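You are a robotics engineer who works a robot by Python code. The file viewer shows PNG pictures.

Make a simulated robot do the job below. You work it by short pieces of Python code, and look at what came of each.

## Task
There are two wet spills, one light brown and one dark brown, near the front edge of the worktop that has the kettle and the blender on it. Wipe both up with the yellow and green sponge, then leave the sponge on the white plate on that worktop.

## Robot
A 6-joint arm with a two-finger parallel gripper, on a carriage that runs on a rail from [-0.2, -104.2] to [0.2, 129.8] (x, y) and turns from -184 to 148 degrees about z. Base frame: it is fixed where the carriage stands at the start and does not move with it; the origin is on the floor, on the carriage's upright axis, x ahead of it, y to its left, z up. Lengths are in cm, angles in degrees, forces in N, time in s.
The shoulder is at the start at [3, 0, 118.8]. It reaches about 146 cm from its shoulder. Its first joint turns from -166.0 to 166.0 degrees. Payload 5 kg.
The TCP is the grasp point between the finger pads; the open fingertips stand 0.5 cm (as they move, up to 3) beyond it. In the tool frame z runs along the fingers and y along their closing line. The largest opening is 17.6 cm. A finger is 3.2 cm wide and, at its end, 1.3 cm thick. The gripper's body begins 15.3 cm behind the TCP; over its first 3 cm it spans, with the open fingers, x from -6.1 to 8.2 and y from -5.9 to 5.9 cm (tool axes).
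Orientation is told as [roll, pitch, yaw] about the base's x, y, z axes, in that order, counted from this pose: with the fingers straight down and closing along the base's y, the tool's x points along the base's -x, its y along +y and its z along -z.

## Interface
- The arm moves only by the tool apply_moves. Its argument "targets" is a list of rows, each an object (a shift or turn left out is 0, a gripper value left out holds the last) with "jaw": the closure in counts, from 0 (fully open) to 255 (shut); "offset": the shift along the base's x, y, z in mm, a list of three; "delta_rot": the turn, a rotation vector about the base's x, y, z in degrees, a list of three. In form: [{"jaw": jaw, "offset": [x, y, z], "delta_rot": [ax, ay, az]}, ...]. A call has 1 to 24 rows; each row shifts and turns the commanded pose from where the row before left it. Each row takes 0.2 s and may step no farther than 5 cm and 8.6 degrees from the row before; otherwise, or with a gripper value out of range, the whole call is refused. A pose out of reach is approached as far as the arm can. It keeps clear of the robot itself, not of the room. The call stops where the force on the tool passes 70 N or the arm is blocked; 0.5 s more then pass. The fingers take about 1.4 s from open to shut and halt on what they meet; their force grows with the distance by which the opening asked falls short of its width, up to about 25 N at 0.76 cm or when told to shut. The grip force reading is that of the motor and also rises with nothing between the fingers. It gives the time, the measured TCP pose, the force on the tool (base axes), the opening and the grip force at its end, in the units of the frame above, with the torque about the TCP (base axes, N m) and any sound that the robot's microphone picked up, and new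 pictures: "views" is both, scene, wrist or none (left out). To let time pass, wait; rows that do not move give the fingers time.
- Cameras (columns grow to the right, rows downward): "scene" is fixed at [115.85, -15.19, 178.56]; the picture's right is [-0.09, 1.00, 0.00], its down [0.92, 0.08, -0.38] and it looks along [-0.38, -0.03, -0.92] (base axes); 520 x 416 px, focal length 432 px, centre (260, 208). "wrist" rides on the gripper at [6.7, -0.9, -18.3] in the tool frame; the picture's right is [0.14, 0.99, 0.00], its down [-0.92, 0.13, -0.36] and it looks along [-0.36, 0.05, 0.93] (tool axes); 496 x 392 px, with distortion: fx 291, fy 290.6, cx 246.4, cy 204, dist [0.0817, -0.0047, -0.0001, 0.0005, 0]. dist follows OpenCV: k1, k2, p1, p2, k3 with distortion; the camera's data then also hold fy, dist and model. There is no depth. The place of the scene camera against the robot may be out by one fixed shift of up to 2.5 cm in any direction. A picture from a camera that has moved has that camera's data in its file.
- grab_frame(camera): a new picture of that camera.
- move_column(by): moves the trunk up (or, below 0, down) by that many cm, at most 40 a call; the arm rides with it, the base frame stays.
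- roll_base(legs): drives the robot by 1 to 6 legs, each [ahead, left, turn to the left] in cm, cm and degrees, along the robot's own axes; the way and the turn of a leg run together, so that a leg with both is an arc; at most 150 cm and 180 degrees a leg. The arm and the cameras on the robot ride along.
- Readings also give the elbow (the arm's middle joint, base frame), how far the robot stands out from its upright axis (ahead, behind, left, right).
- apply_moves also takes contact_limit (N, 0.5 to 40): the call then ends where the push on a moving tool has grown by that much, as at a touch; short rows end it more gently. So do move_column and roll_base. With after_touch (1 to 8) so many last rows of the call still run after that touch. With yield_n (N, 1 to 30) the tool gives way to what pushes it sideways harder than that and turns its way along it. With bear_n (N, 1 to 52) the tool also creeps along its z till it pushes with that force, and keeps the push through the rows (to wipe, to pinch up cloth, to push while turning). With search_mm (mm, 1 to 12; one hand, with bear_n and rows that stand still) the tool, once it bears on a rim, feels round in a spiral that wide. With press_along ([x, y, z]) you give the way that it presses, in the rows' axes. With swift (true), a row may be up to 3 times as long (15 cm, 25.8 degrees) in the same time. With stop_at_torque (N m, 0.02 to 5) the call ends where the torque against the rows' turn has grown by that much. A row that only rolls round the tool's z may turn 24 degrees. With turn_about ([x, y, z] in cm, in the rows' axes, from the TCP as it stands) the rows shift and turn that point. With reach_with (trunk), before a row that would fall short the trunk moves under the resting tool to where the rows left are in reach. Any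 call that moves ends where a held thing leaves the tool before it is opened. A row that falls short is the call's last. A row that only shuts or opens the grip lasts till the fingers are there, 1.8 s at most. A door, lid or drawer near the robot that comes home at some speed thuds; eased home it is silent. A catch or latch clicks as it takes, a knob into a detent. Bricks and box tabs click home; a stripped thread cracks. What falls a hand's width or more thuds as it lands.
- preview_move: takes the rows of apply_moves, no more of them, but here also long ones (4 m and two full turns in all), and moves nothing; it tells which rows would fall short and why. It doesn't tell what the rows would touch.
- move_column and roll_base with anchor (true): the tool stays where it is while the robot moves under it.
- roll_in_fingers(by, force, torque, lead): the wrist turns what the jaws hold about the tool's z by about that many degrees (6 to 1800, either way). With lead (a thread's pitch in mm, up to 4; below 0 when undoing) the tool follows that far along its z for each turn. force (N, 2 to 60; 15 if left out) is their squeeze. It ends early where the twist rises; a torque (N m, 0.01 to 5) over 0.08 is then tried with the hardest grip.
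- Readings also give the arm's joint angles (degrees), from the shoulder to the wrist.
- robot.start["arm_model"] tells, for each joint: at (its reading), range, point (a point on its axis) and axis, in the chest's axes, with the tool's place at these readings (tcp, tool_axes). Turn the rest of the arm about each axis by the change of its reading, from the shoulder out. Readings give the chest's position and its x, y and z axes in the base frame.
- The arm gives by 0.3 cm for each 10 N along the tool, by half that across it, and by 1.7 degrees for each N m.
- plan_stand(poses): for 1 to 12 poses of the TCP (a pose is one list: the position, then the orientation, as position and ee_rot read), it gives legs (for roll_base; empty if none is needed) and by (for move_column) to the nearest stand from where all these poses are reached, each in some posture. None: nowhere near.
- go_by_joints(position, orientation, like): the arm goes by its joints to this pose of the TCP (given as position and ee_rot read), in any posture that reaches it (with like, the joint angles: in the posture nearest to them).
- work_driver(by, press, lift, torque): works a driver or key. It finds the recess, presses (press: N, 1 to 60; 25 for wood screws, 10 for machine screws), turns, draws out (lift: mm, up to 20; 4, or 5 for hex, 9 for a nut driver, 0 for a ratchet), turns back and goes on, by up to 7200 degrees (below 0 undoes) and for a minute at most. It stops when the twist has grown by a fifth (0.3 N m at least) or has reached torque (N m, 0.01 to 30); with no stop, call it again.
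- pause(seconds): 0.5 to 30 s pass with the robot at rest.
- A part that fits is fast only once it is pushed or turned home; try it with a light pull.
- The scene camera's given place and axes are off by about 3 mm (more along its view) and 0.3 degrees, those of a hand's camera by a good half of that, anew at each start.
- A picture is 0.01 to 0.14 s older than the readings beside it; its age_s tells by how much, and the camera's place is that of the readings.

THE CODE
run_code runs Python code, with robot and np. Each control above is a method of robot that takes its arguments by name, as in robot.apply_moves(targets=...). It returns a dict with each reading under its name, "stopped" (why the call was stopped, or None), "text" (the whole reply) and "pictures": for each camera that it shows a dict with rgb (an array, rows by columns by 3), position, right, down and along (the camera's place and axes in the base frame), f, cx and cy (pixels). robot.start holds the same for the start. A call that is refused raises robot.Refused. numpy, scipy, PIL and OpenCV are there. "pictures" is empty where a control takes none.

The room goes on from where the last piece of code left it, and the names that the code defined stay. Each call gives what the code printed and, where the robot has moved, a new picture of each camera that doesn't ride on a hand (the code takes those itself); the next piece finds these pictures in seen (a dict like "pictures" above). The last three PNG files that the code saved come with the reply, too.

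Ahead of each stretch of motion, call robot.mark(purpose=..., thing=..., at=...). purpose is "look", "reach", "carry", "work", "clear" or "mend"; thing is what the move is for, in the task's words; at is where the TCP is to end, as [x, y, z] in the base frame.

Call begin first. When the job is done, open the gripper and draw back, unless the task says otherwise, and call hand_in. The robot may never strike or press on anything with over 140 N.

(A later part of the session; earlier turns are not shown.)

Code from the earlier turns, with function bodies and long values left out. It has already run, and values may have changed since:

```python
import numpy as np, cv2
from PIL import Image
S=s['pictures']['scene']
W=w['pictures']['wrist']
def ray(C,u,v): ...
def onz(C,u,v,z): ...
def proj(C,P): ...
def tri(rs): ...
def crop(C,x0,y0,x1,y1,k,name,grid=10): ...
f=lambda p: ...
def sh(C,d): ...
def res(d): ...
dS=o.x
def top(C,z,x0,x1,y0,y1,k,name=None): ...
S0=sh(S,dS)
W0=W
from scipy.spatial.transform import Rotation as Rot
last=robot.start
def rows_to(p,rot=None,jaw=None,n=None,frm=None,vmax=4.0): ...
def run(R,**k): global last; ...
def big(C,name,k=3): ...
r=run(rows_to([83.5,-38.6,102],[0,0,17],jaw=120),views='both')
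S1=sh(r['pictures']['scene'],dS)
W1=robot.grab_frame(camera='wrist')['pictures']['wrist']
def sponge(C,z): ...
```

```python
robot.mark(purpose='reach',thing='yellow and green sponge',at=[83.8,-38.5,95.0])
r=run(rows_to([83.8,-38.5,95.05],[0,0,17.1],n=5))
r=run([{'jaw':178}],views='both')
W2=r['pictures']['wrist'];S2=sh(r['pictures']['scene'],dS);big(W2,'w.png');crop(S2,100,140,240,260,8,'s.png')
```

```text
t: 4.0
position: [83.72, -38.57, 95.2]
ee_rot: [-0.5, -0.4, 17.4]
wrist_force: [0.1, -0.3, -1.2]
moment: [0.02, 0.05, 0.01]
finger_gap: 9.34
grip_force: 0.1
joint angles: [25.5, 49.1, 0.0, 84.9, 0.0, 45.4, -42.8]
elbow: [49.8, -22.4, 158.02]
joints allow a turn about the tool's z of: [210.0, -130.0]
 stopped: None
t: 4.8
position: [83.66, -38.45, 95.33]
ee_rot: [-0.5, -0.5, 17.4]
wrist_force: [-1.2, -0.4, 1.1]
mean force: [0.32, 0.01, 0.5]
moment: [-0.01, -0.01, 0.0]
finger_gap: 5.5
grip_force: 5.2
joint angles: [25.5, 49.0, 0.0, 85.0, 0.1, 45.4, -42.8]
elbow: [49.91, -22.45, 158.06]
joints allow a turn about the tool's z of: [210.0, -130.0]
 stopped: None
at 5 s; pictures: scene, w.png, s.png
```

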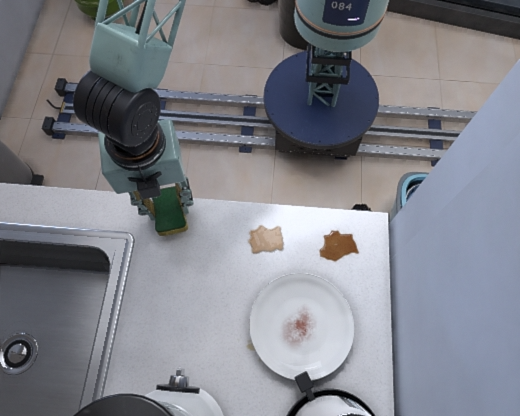

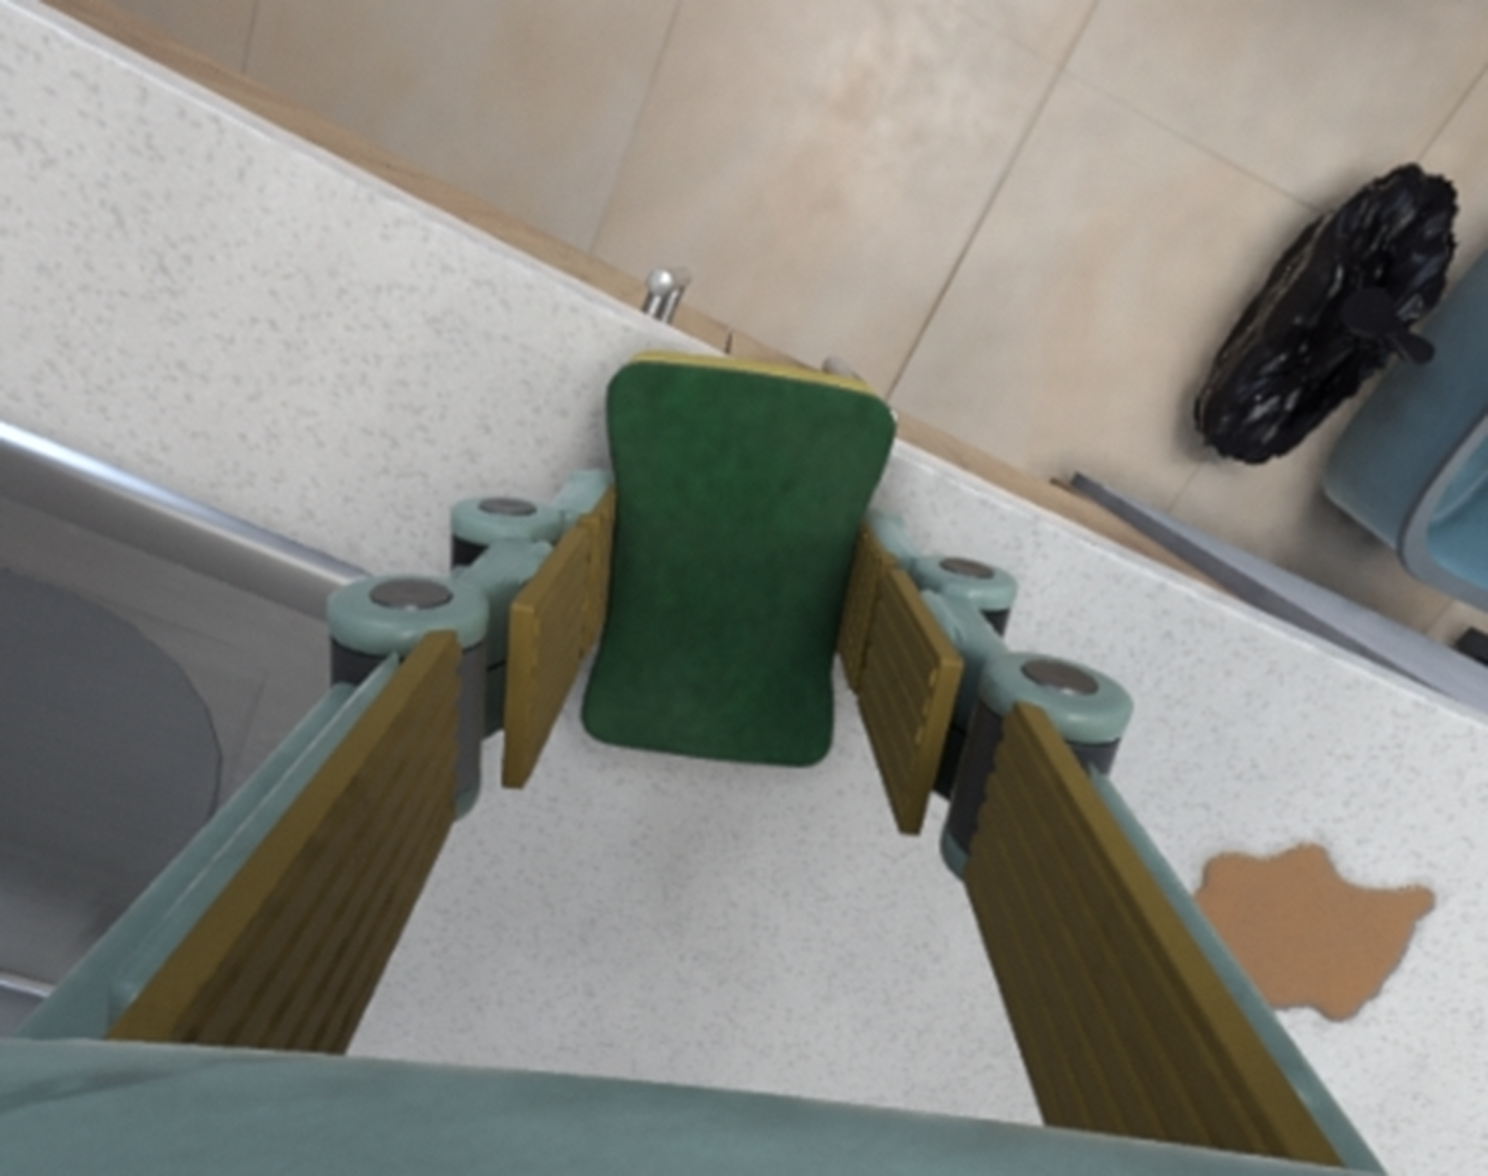

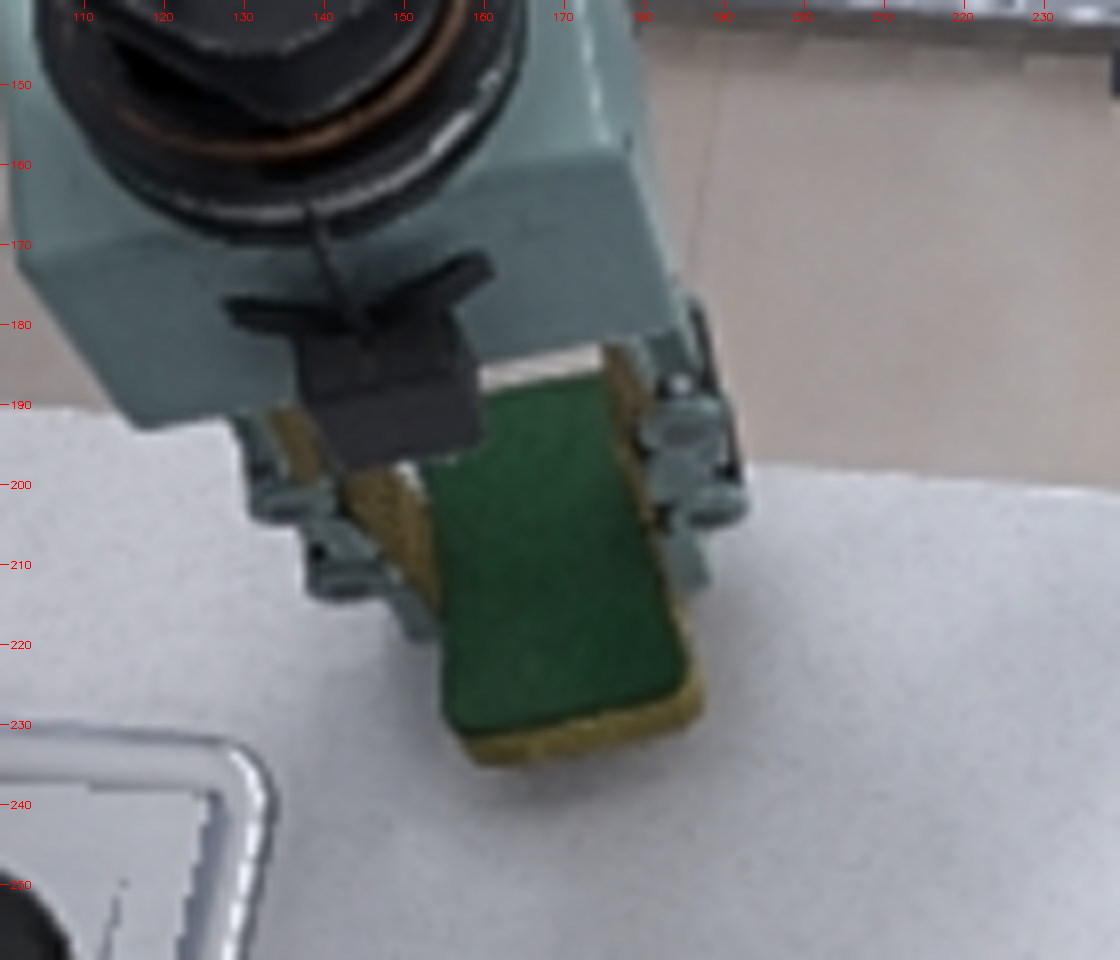

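```python
cmd={'position':np.array([83.61,-38.43,95.23]),'ee_rot':[-0.4,-0.4,17.3]}
def path_rows(pts,rv=None):
    pts=np.array(pts);d=np.diff(pts,axis=0)
    return [{'offset':(d[i]*10).tolist(),'delta_rot':([0,0,0] if rv is None else list(map(float,rv[i])))} for i in range(len(d))]
goal=np.array([87.7,-25.5,95.7]);n=10
s=(1-np.cos(np.linspace(0,np.pi,n+1)))/2
sm=s*s*(3-2*s)*.5+s*.5
pts=cmd['position']+np.outer(sm,goal-cmd['position']);pts[:,2]+=3*np.sin(np.linspace(0,np.pi,n+1))
rv=(Rot.from_euler('xyz',[-0.4,-0.4,0.2],degrees=True)*Rot.from_euler('xyz',cmd['ee_rot'],degrees=True).inv()).as_rotvec(degrees=True)
robot.mark(purpose='carry',thing='yellow and green sponge',at=goal.tolist())
r=run([{'jaw':191}]+path_rows(pts,np.outer(np.diff(sm),rv)),views='both')
W3=r['pictures']['wrist'];S3=sh(r['pictures']['scene'],dS);big(W3,'w.png');big(S3,'s.png')
```

```text
t: 7.8
position: [87.76, -25.58, 95.54]
ee_rot: [0.0, -0.4, 0.4]
wrist_force: [0.1, -0.1, 1.1]
moment: [0.02, 0.05, 0.02]
finger_gap: 4.61
grip_force: 6.5
joint angles: [16.8, 48.3, 0.0, 86.2, 0.0, 45.1, -17.2]
elbow: [52.08, -14.66, 158.59]
joints allow a turn about the tool's z of: [190.0, -150.0]
 stopped: None
at 8 s; pictures: scene, w.png, s.png
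```

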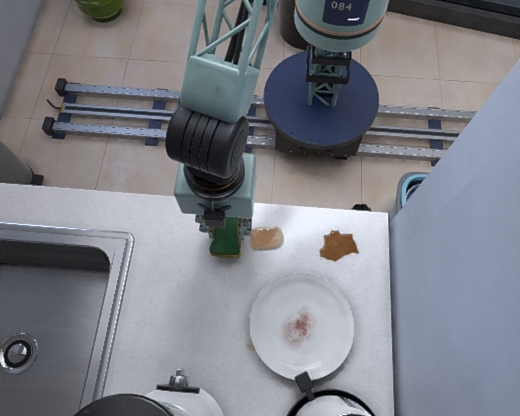

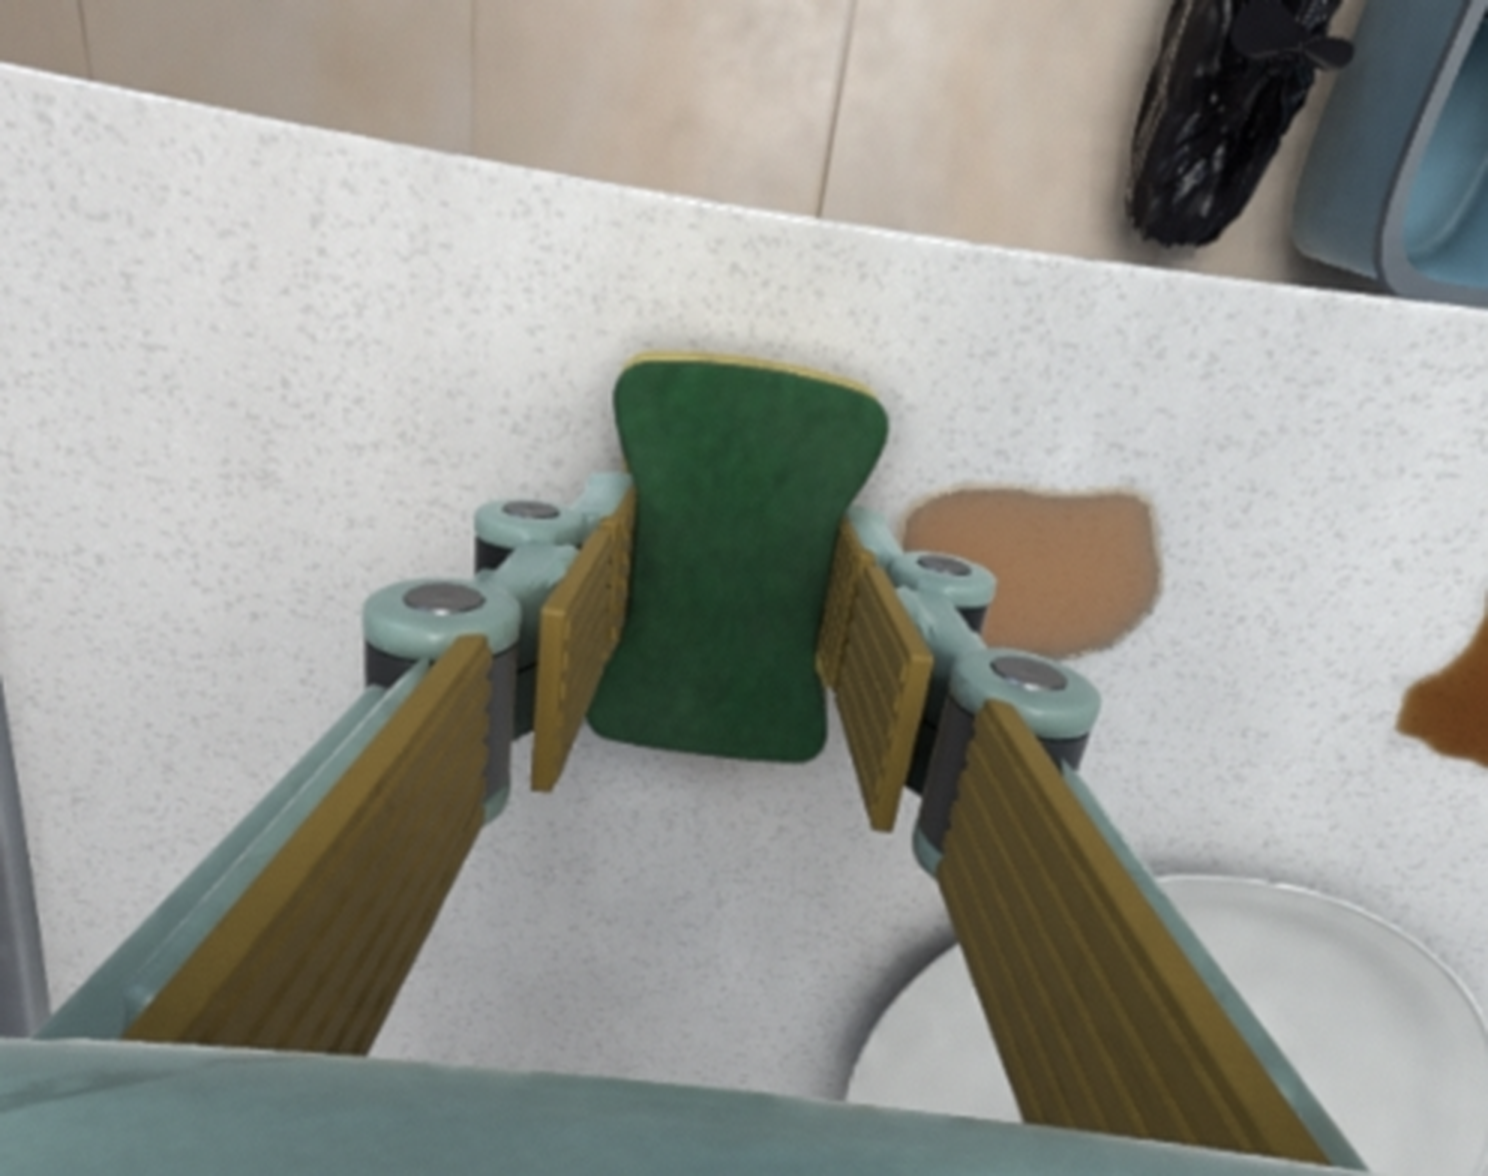

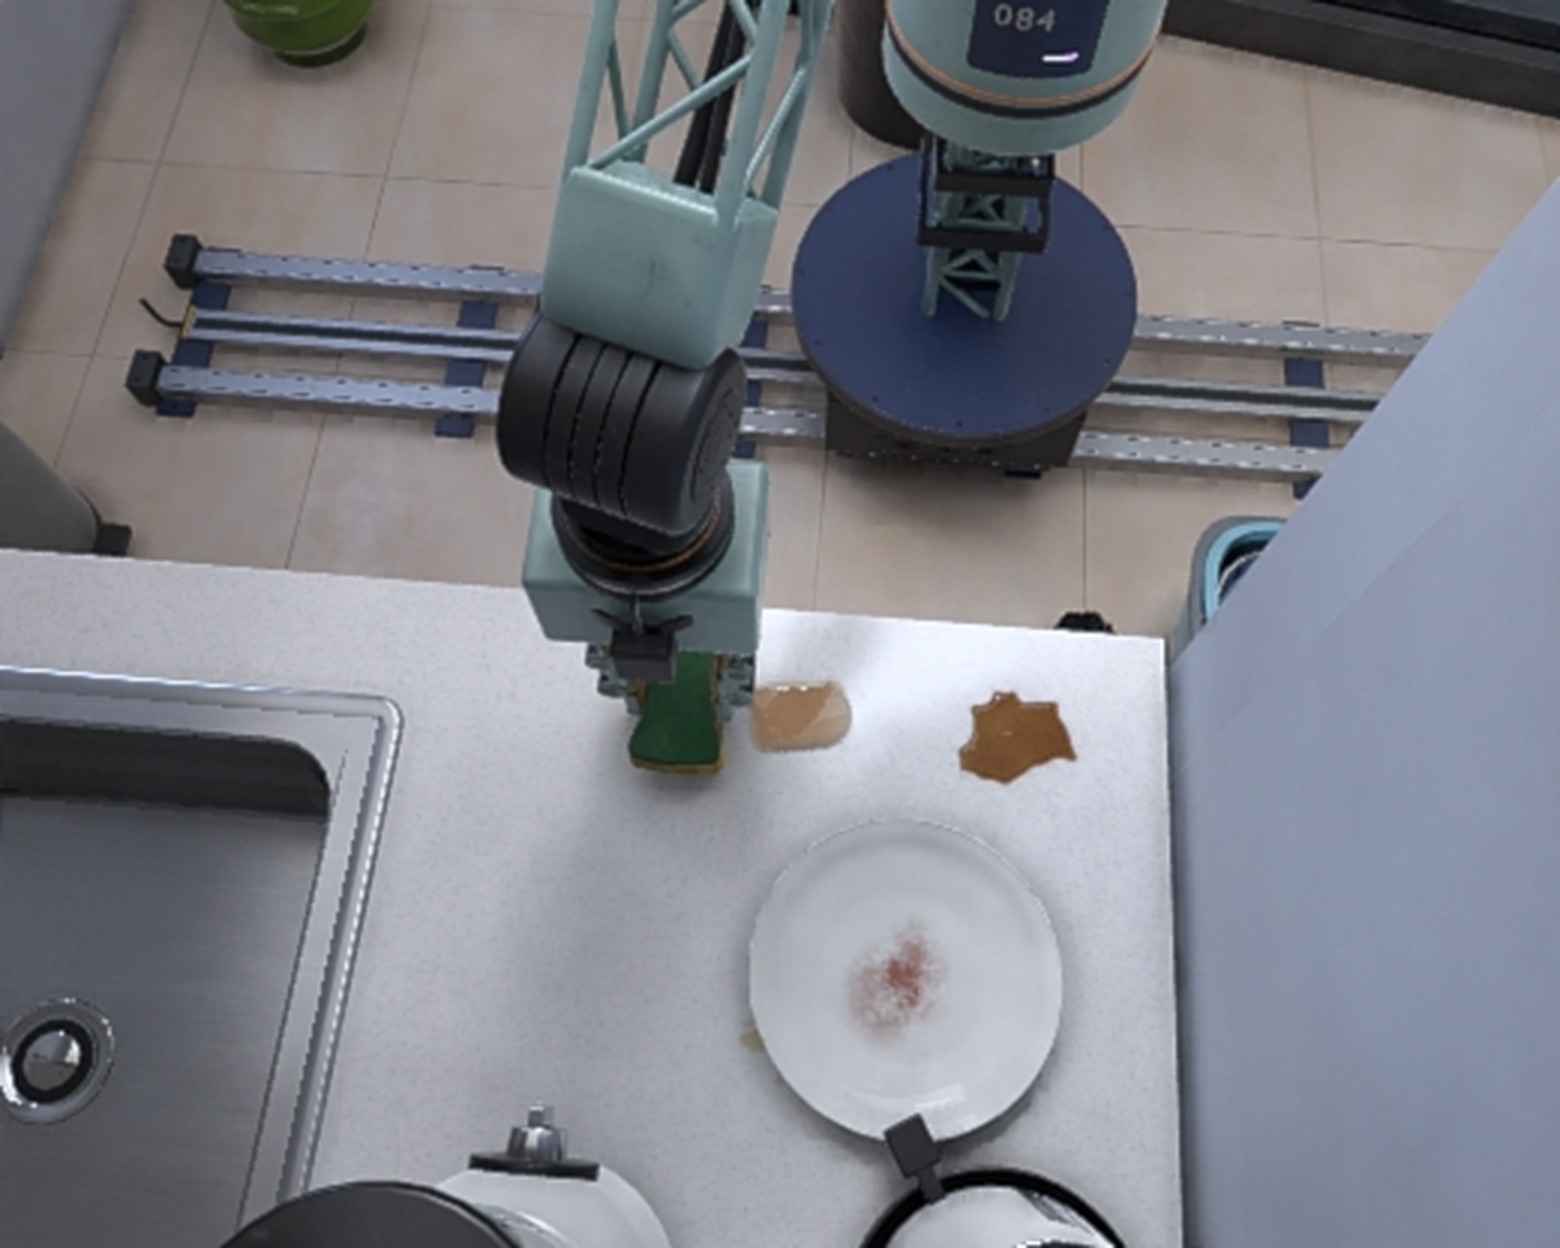

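```python
robot.mark(purpose='work',thing='light brown spill',at=[87.7,-10.5,94.8])
r=run([{'offset':[0,2,-3]},{'offset':[0,3,-3]},{'offset':[0,4,-1]}]+[{'offset':[0,6.7,0]}]*21,bear_n=4,views='both')
W4=r['pictures']['wrist'];S4=sh(r['pictures']['scene'],dS);big(W4,'w.png');crop(S4,200,170,400,300,7,'s.png')
```

```text
t: 13.0
position: [87.62, -10.61, 95.09]
ee_rot: [-0.5, -0.7, 0.3]
wrist_force: [0.0, -2.9, 4.5]
moment: [-0.14, -0.01, -0.03]
finger_gap: 4.62
grip_force: 7.4
joint angles: [6.9, 46.4, 0.0, 91.6, -0.7, 41.3, -6.7]
elbow: [52.74, -6.15, 160.39]
joints allow a turn about the tool's z of: [180.0, -160.0]
 stopped: None
at 13 s; pictures: scene, w.png, s.png
```

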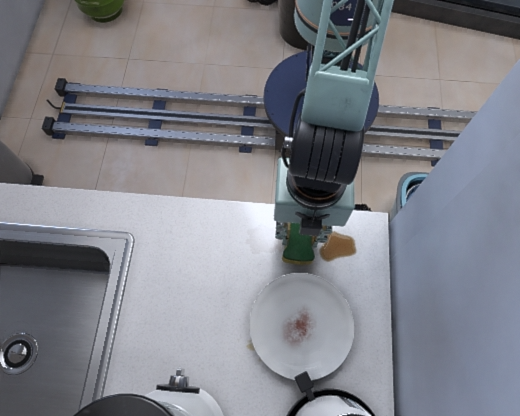

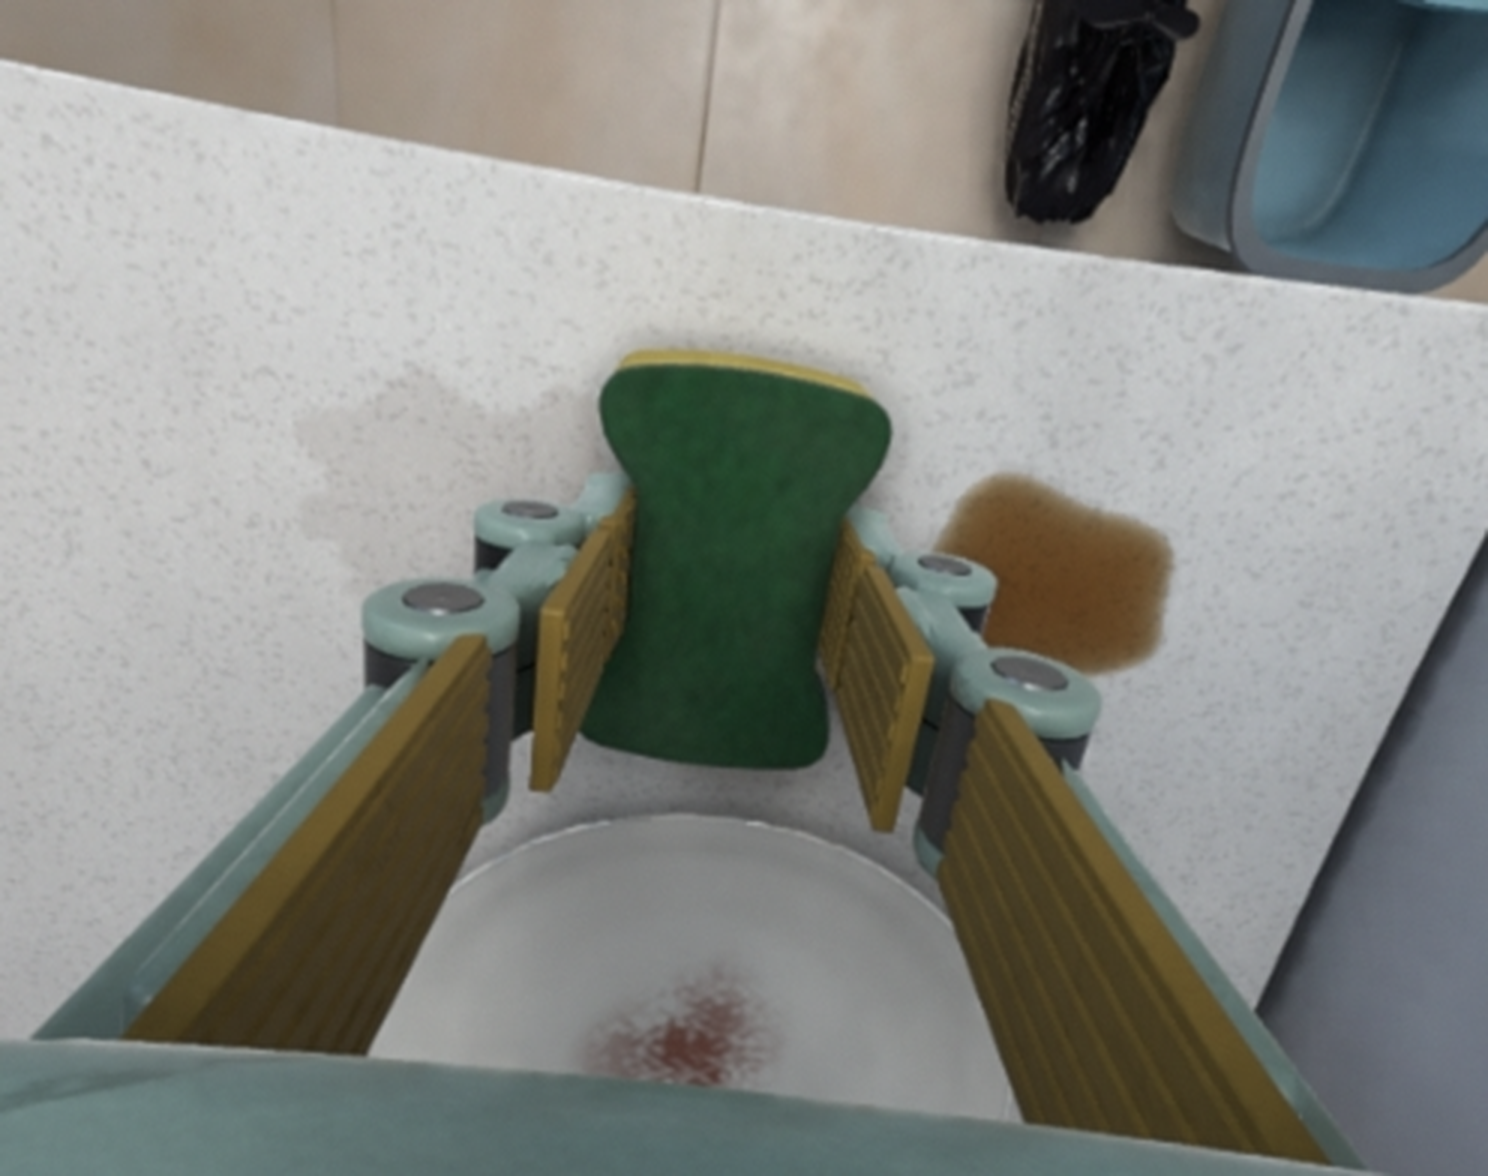

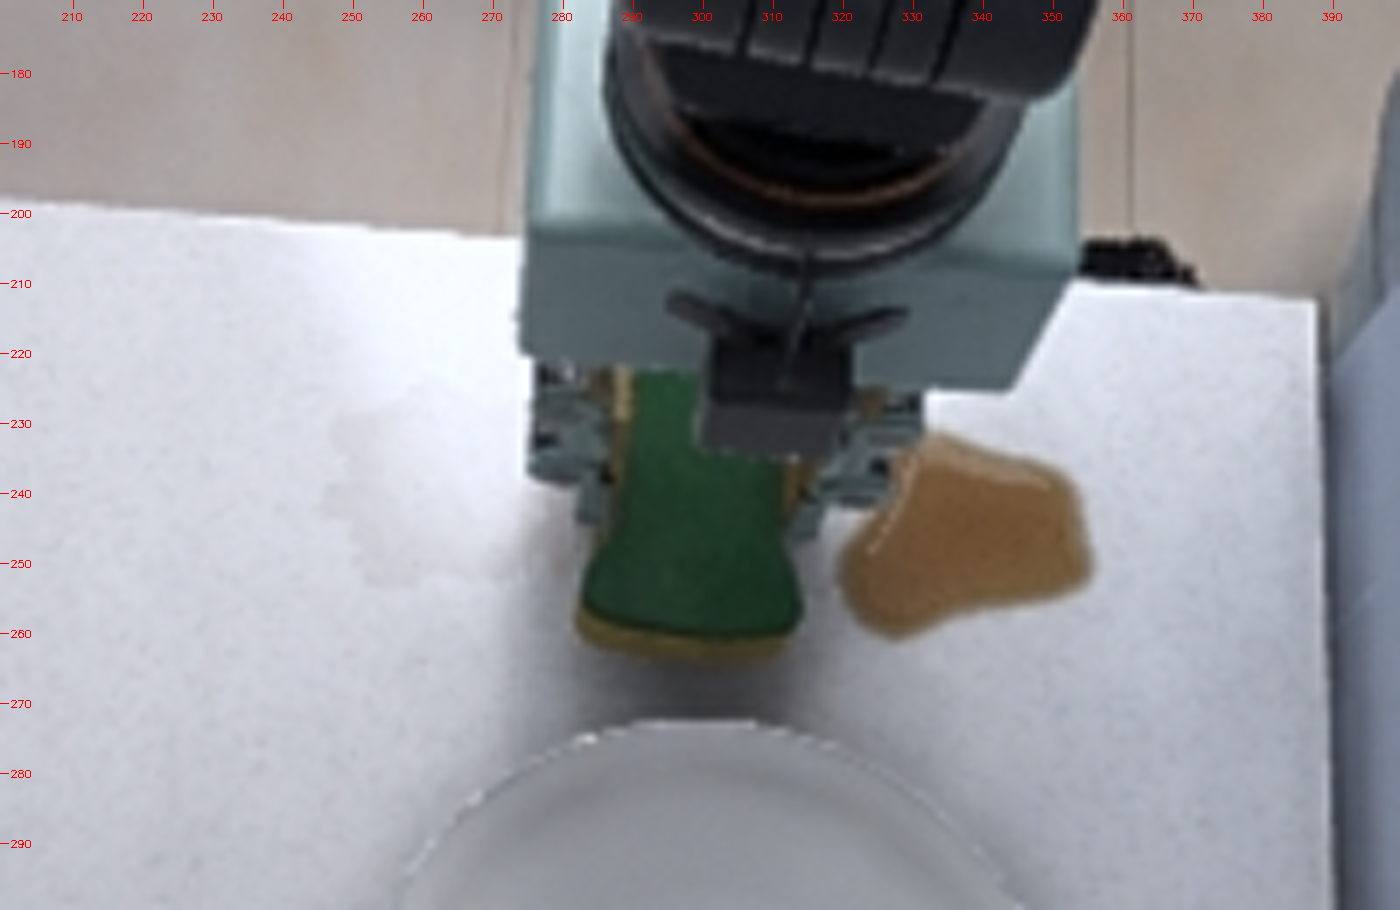

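```python
for p,z in [((274,220),110.4),((344,225),110.4),((275,202),117.5),((353.5,208),117.5),((362,160),128.4),((289,152),128.4),((372,80),143),((305,70),143)]:print(p,onz(S4,*p,z))
print(onz(W4,*f((1480,540)),91),onz(W4,*f((1256,1012)),91))
top(W4,91,76,100,-30,12,30,'b.png');big(S4,'s.png')
```

```text
(274, 220) [ 90.78 -16.23 110.4 ]
(344, 225) [ 90.65  -4.8  110.4 ]
(275, 202) [ 90.65 -16.3  117.5 ]
(353.5, 208) [ 90.6   -4.67 117.5 ]
(362, 160) [ 88.67  -5.79 128.4 ]
(289, 152) [ 88.32 -15.04 128.4 ]
(372, 80) [ 88.25  -8.   143.  ]
(305, 70) [ 87.62 -14.44 143.  ]
[85.06  7.74 91.  ] [100.88   7.88  91.  ]
at 13 s; pictures: b.png, s.png
```

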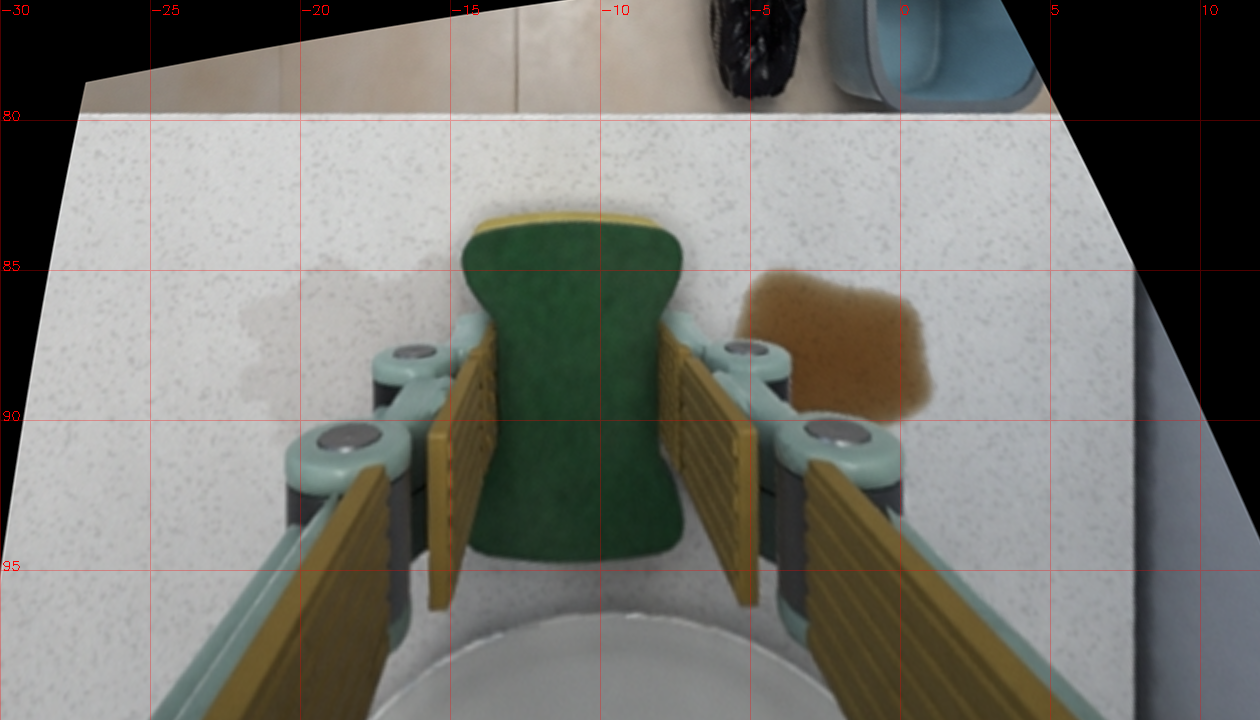

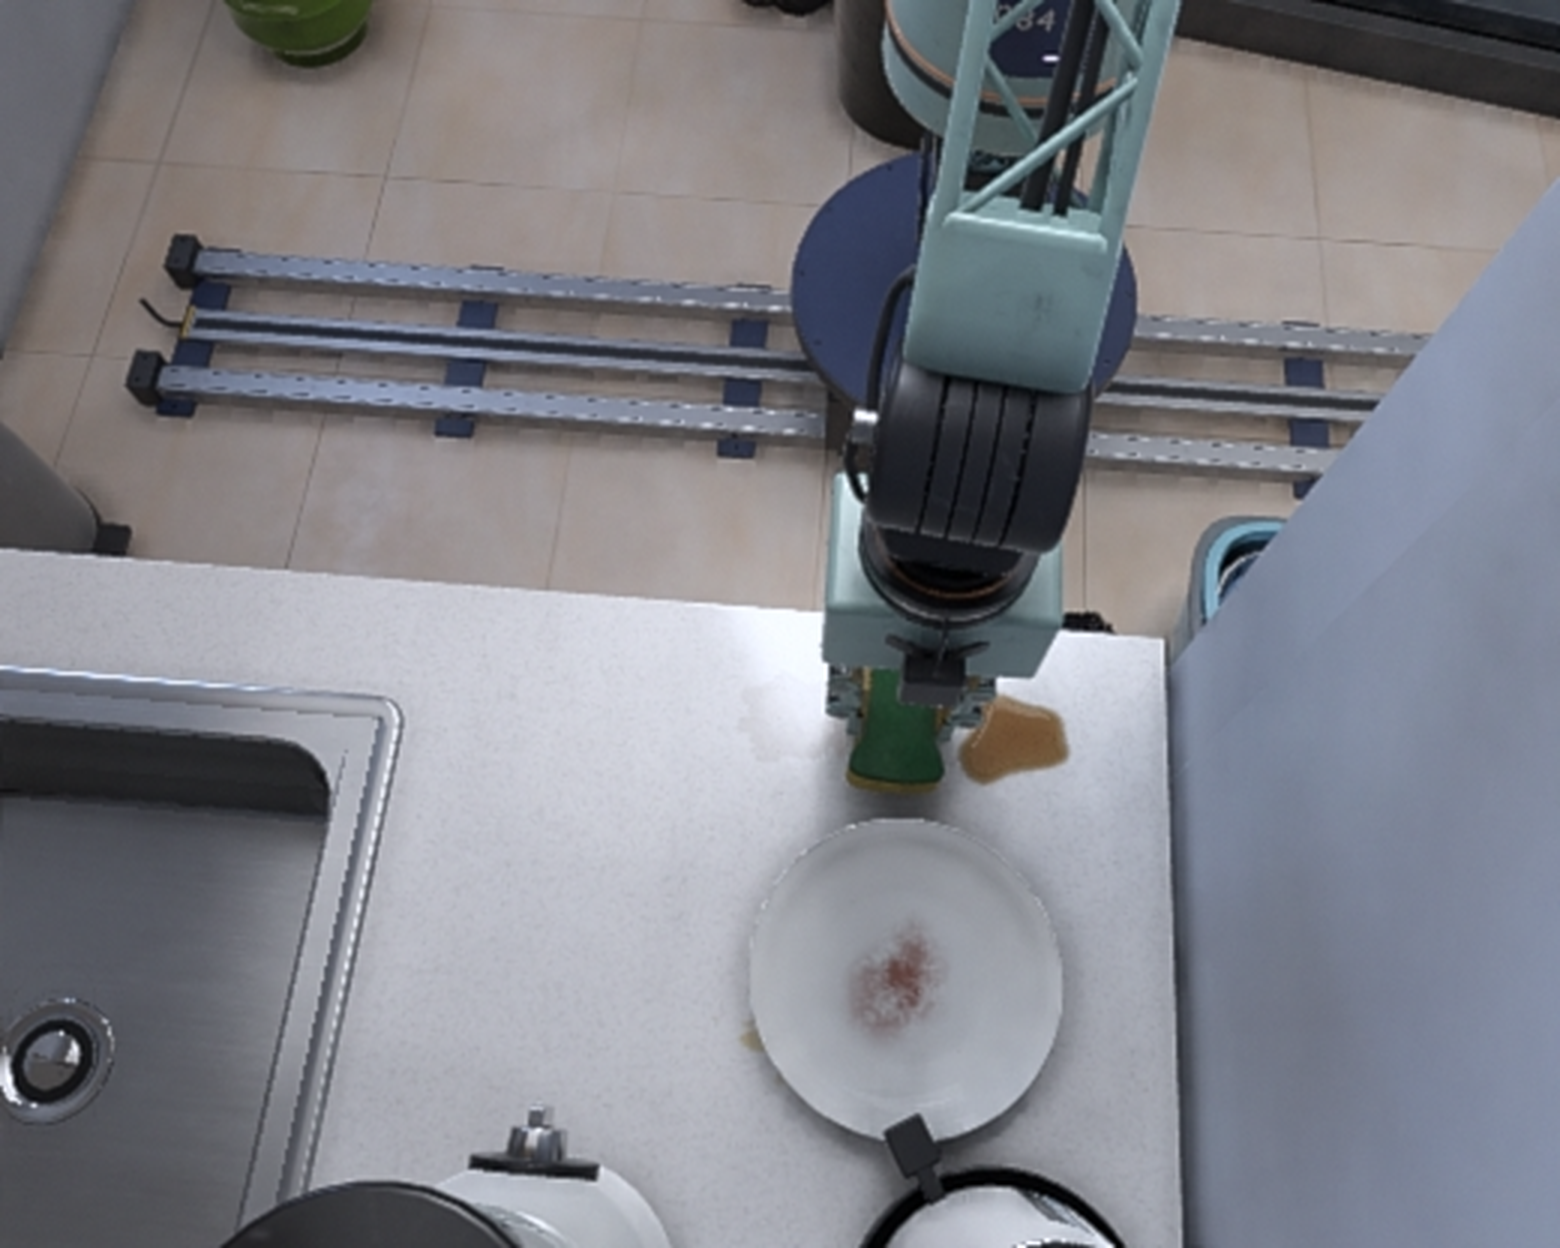

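```python
robot.mark(purpose='work',thing='dark brown spill',at=[87.7,0.7,95.0])
st=[4]+[6]*16+[5,4,2.5,1]
print(sum(st))
r=run([{'offset':[0,a,0]} for a in st],bear_n=4,views='both')
W5=r['pictures']['wrist'];S5=sh(r['pictures']['scene'],dS);big(W5,'w.png');crop(S5,220,150,450,300,6,'s.png')
```

```text
112.5
t: 17.6
position: [87.65, 0.71, 94.98]
ee_rot: [-0.5, -0.7, 0.5]
wrist_force: [0.4, -2.2, 3.9]
moment: [-0.17, 0.0, 0.01]
finger_gap: 4.62
grip_force: 7.0
joint angles: [-0.6, 46.0, 0.0, 92.7, -0.7, 40.7, 0.8]
elbow: [52.76, 0.57, 160.61]
joints allow a turn about the tool's z of: [170.0, -170.0]
 stopped: None
at 18 s; pictures: scene, w.png, s.png
```

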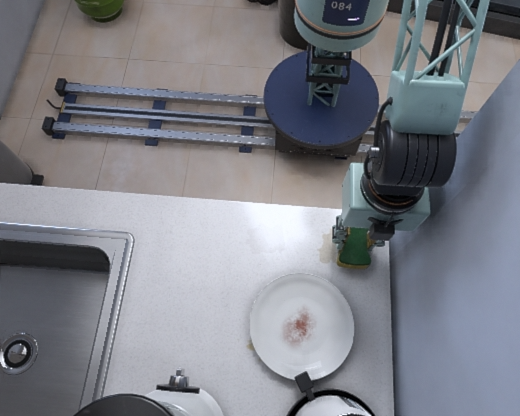

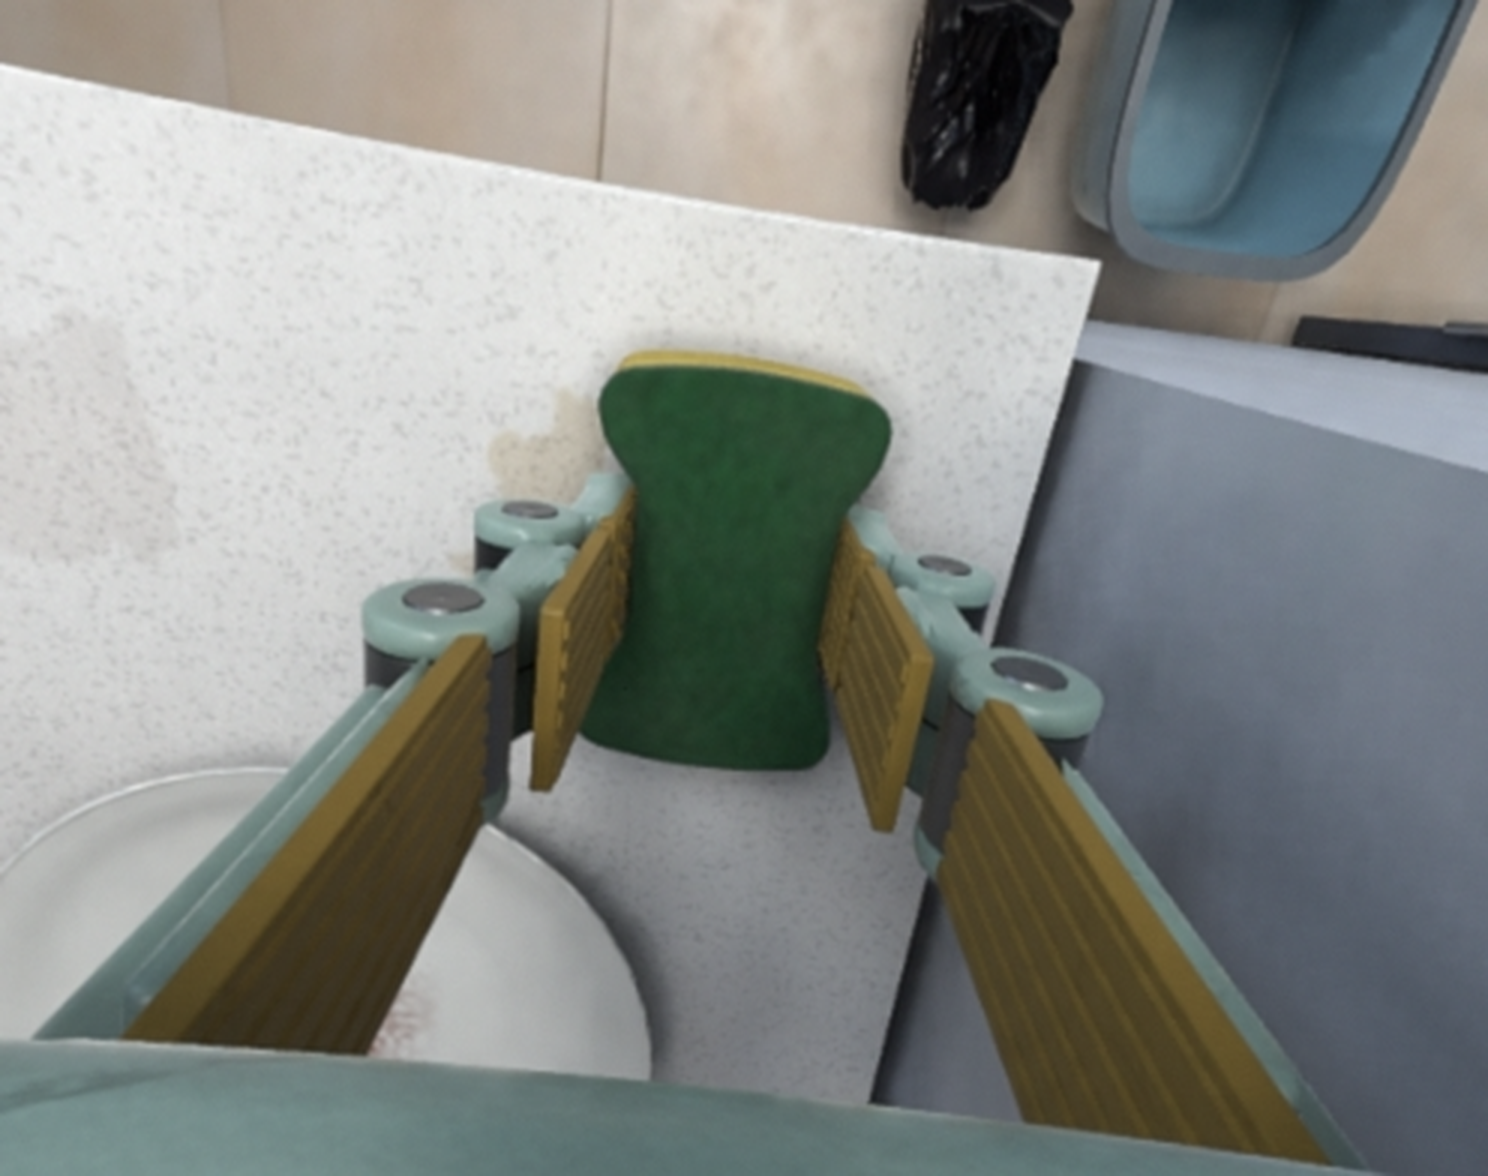

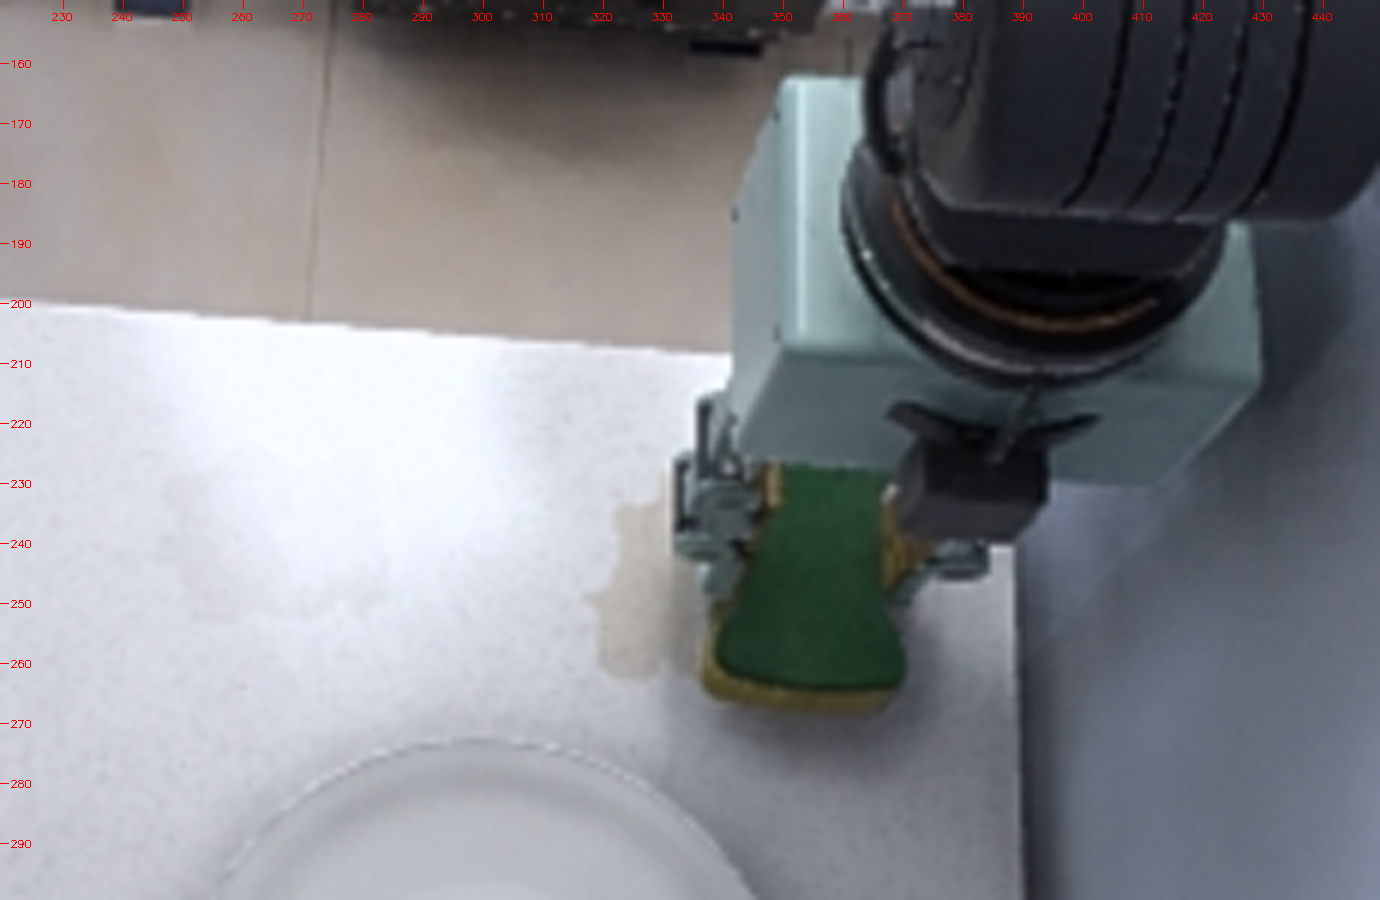

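```python
robot.mark(purpose='work',thing='dark brown and light brown spills',at=[87.9,-25.3,94.9])
def stroke(dx,dy,n=24):
    w=np.ones(n);w[[0,-1]]=.3;w[[1,-2]]=.7;w/=w.sum()
    return [{'offset':[dx*10*a,dy*10*a,0]} for a in w]
R=stroke(0,-26)
for i in range(4):R[i]['offset'][0]=0.6
r=run(R,bear_n=5.5,views='both')
W6=r['pictures']['wrist'];S6=sh(r['pictures']['scene'],dS);big(W6,'w.png');crop(S6,200,170,400,300,7,'s.png')
```

```text
t: 22.8
position: [88.05, -25.12, 94.88]
ee_rot: [0.0, -0.7, 0.4]
wrist_force: [-0.4, 2.8, 4.4]
moment: [0.14, -0.05, 0.03]
finger_gap: 4.62
grip_force: 6.8
joint angles: [16.6, 48.7, 0.0, 86.3, 0.3, 44.4, -17.2]
elbow: [52.25, -14.85, 158.61]
joints allow a turn about the tool's z of: [190.0, -150.0]
 stopped: None
at 23 s; pictures: scene, w.png, s.png
```

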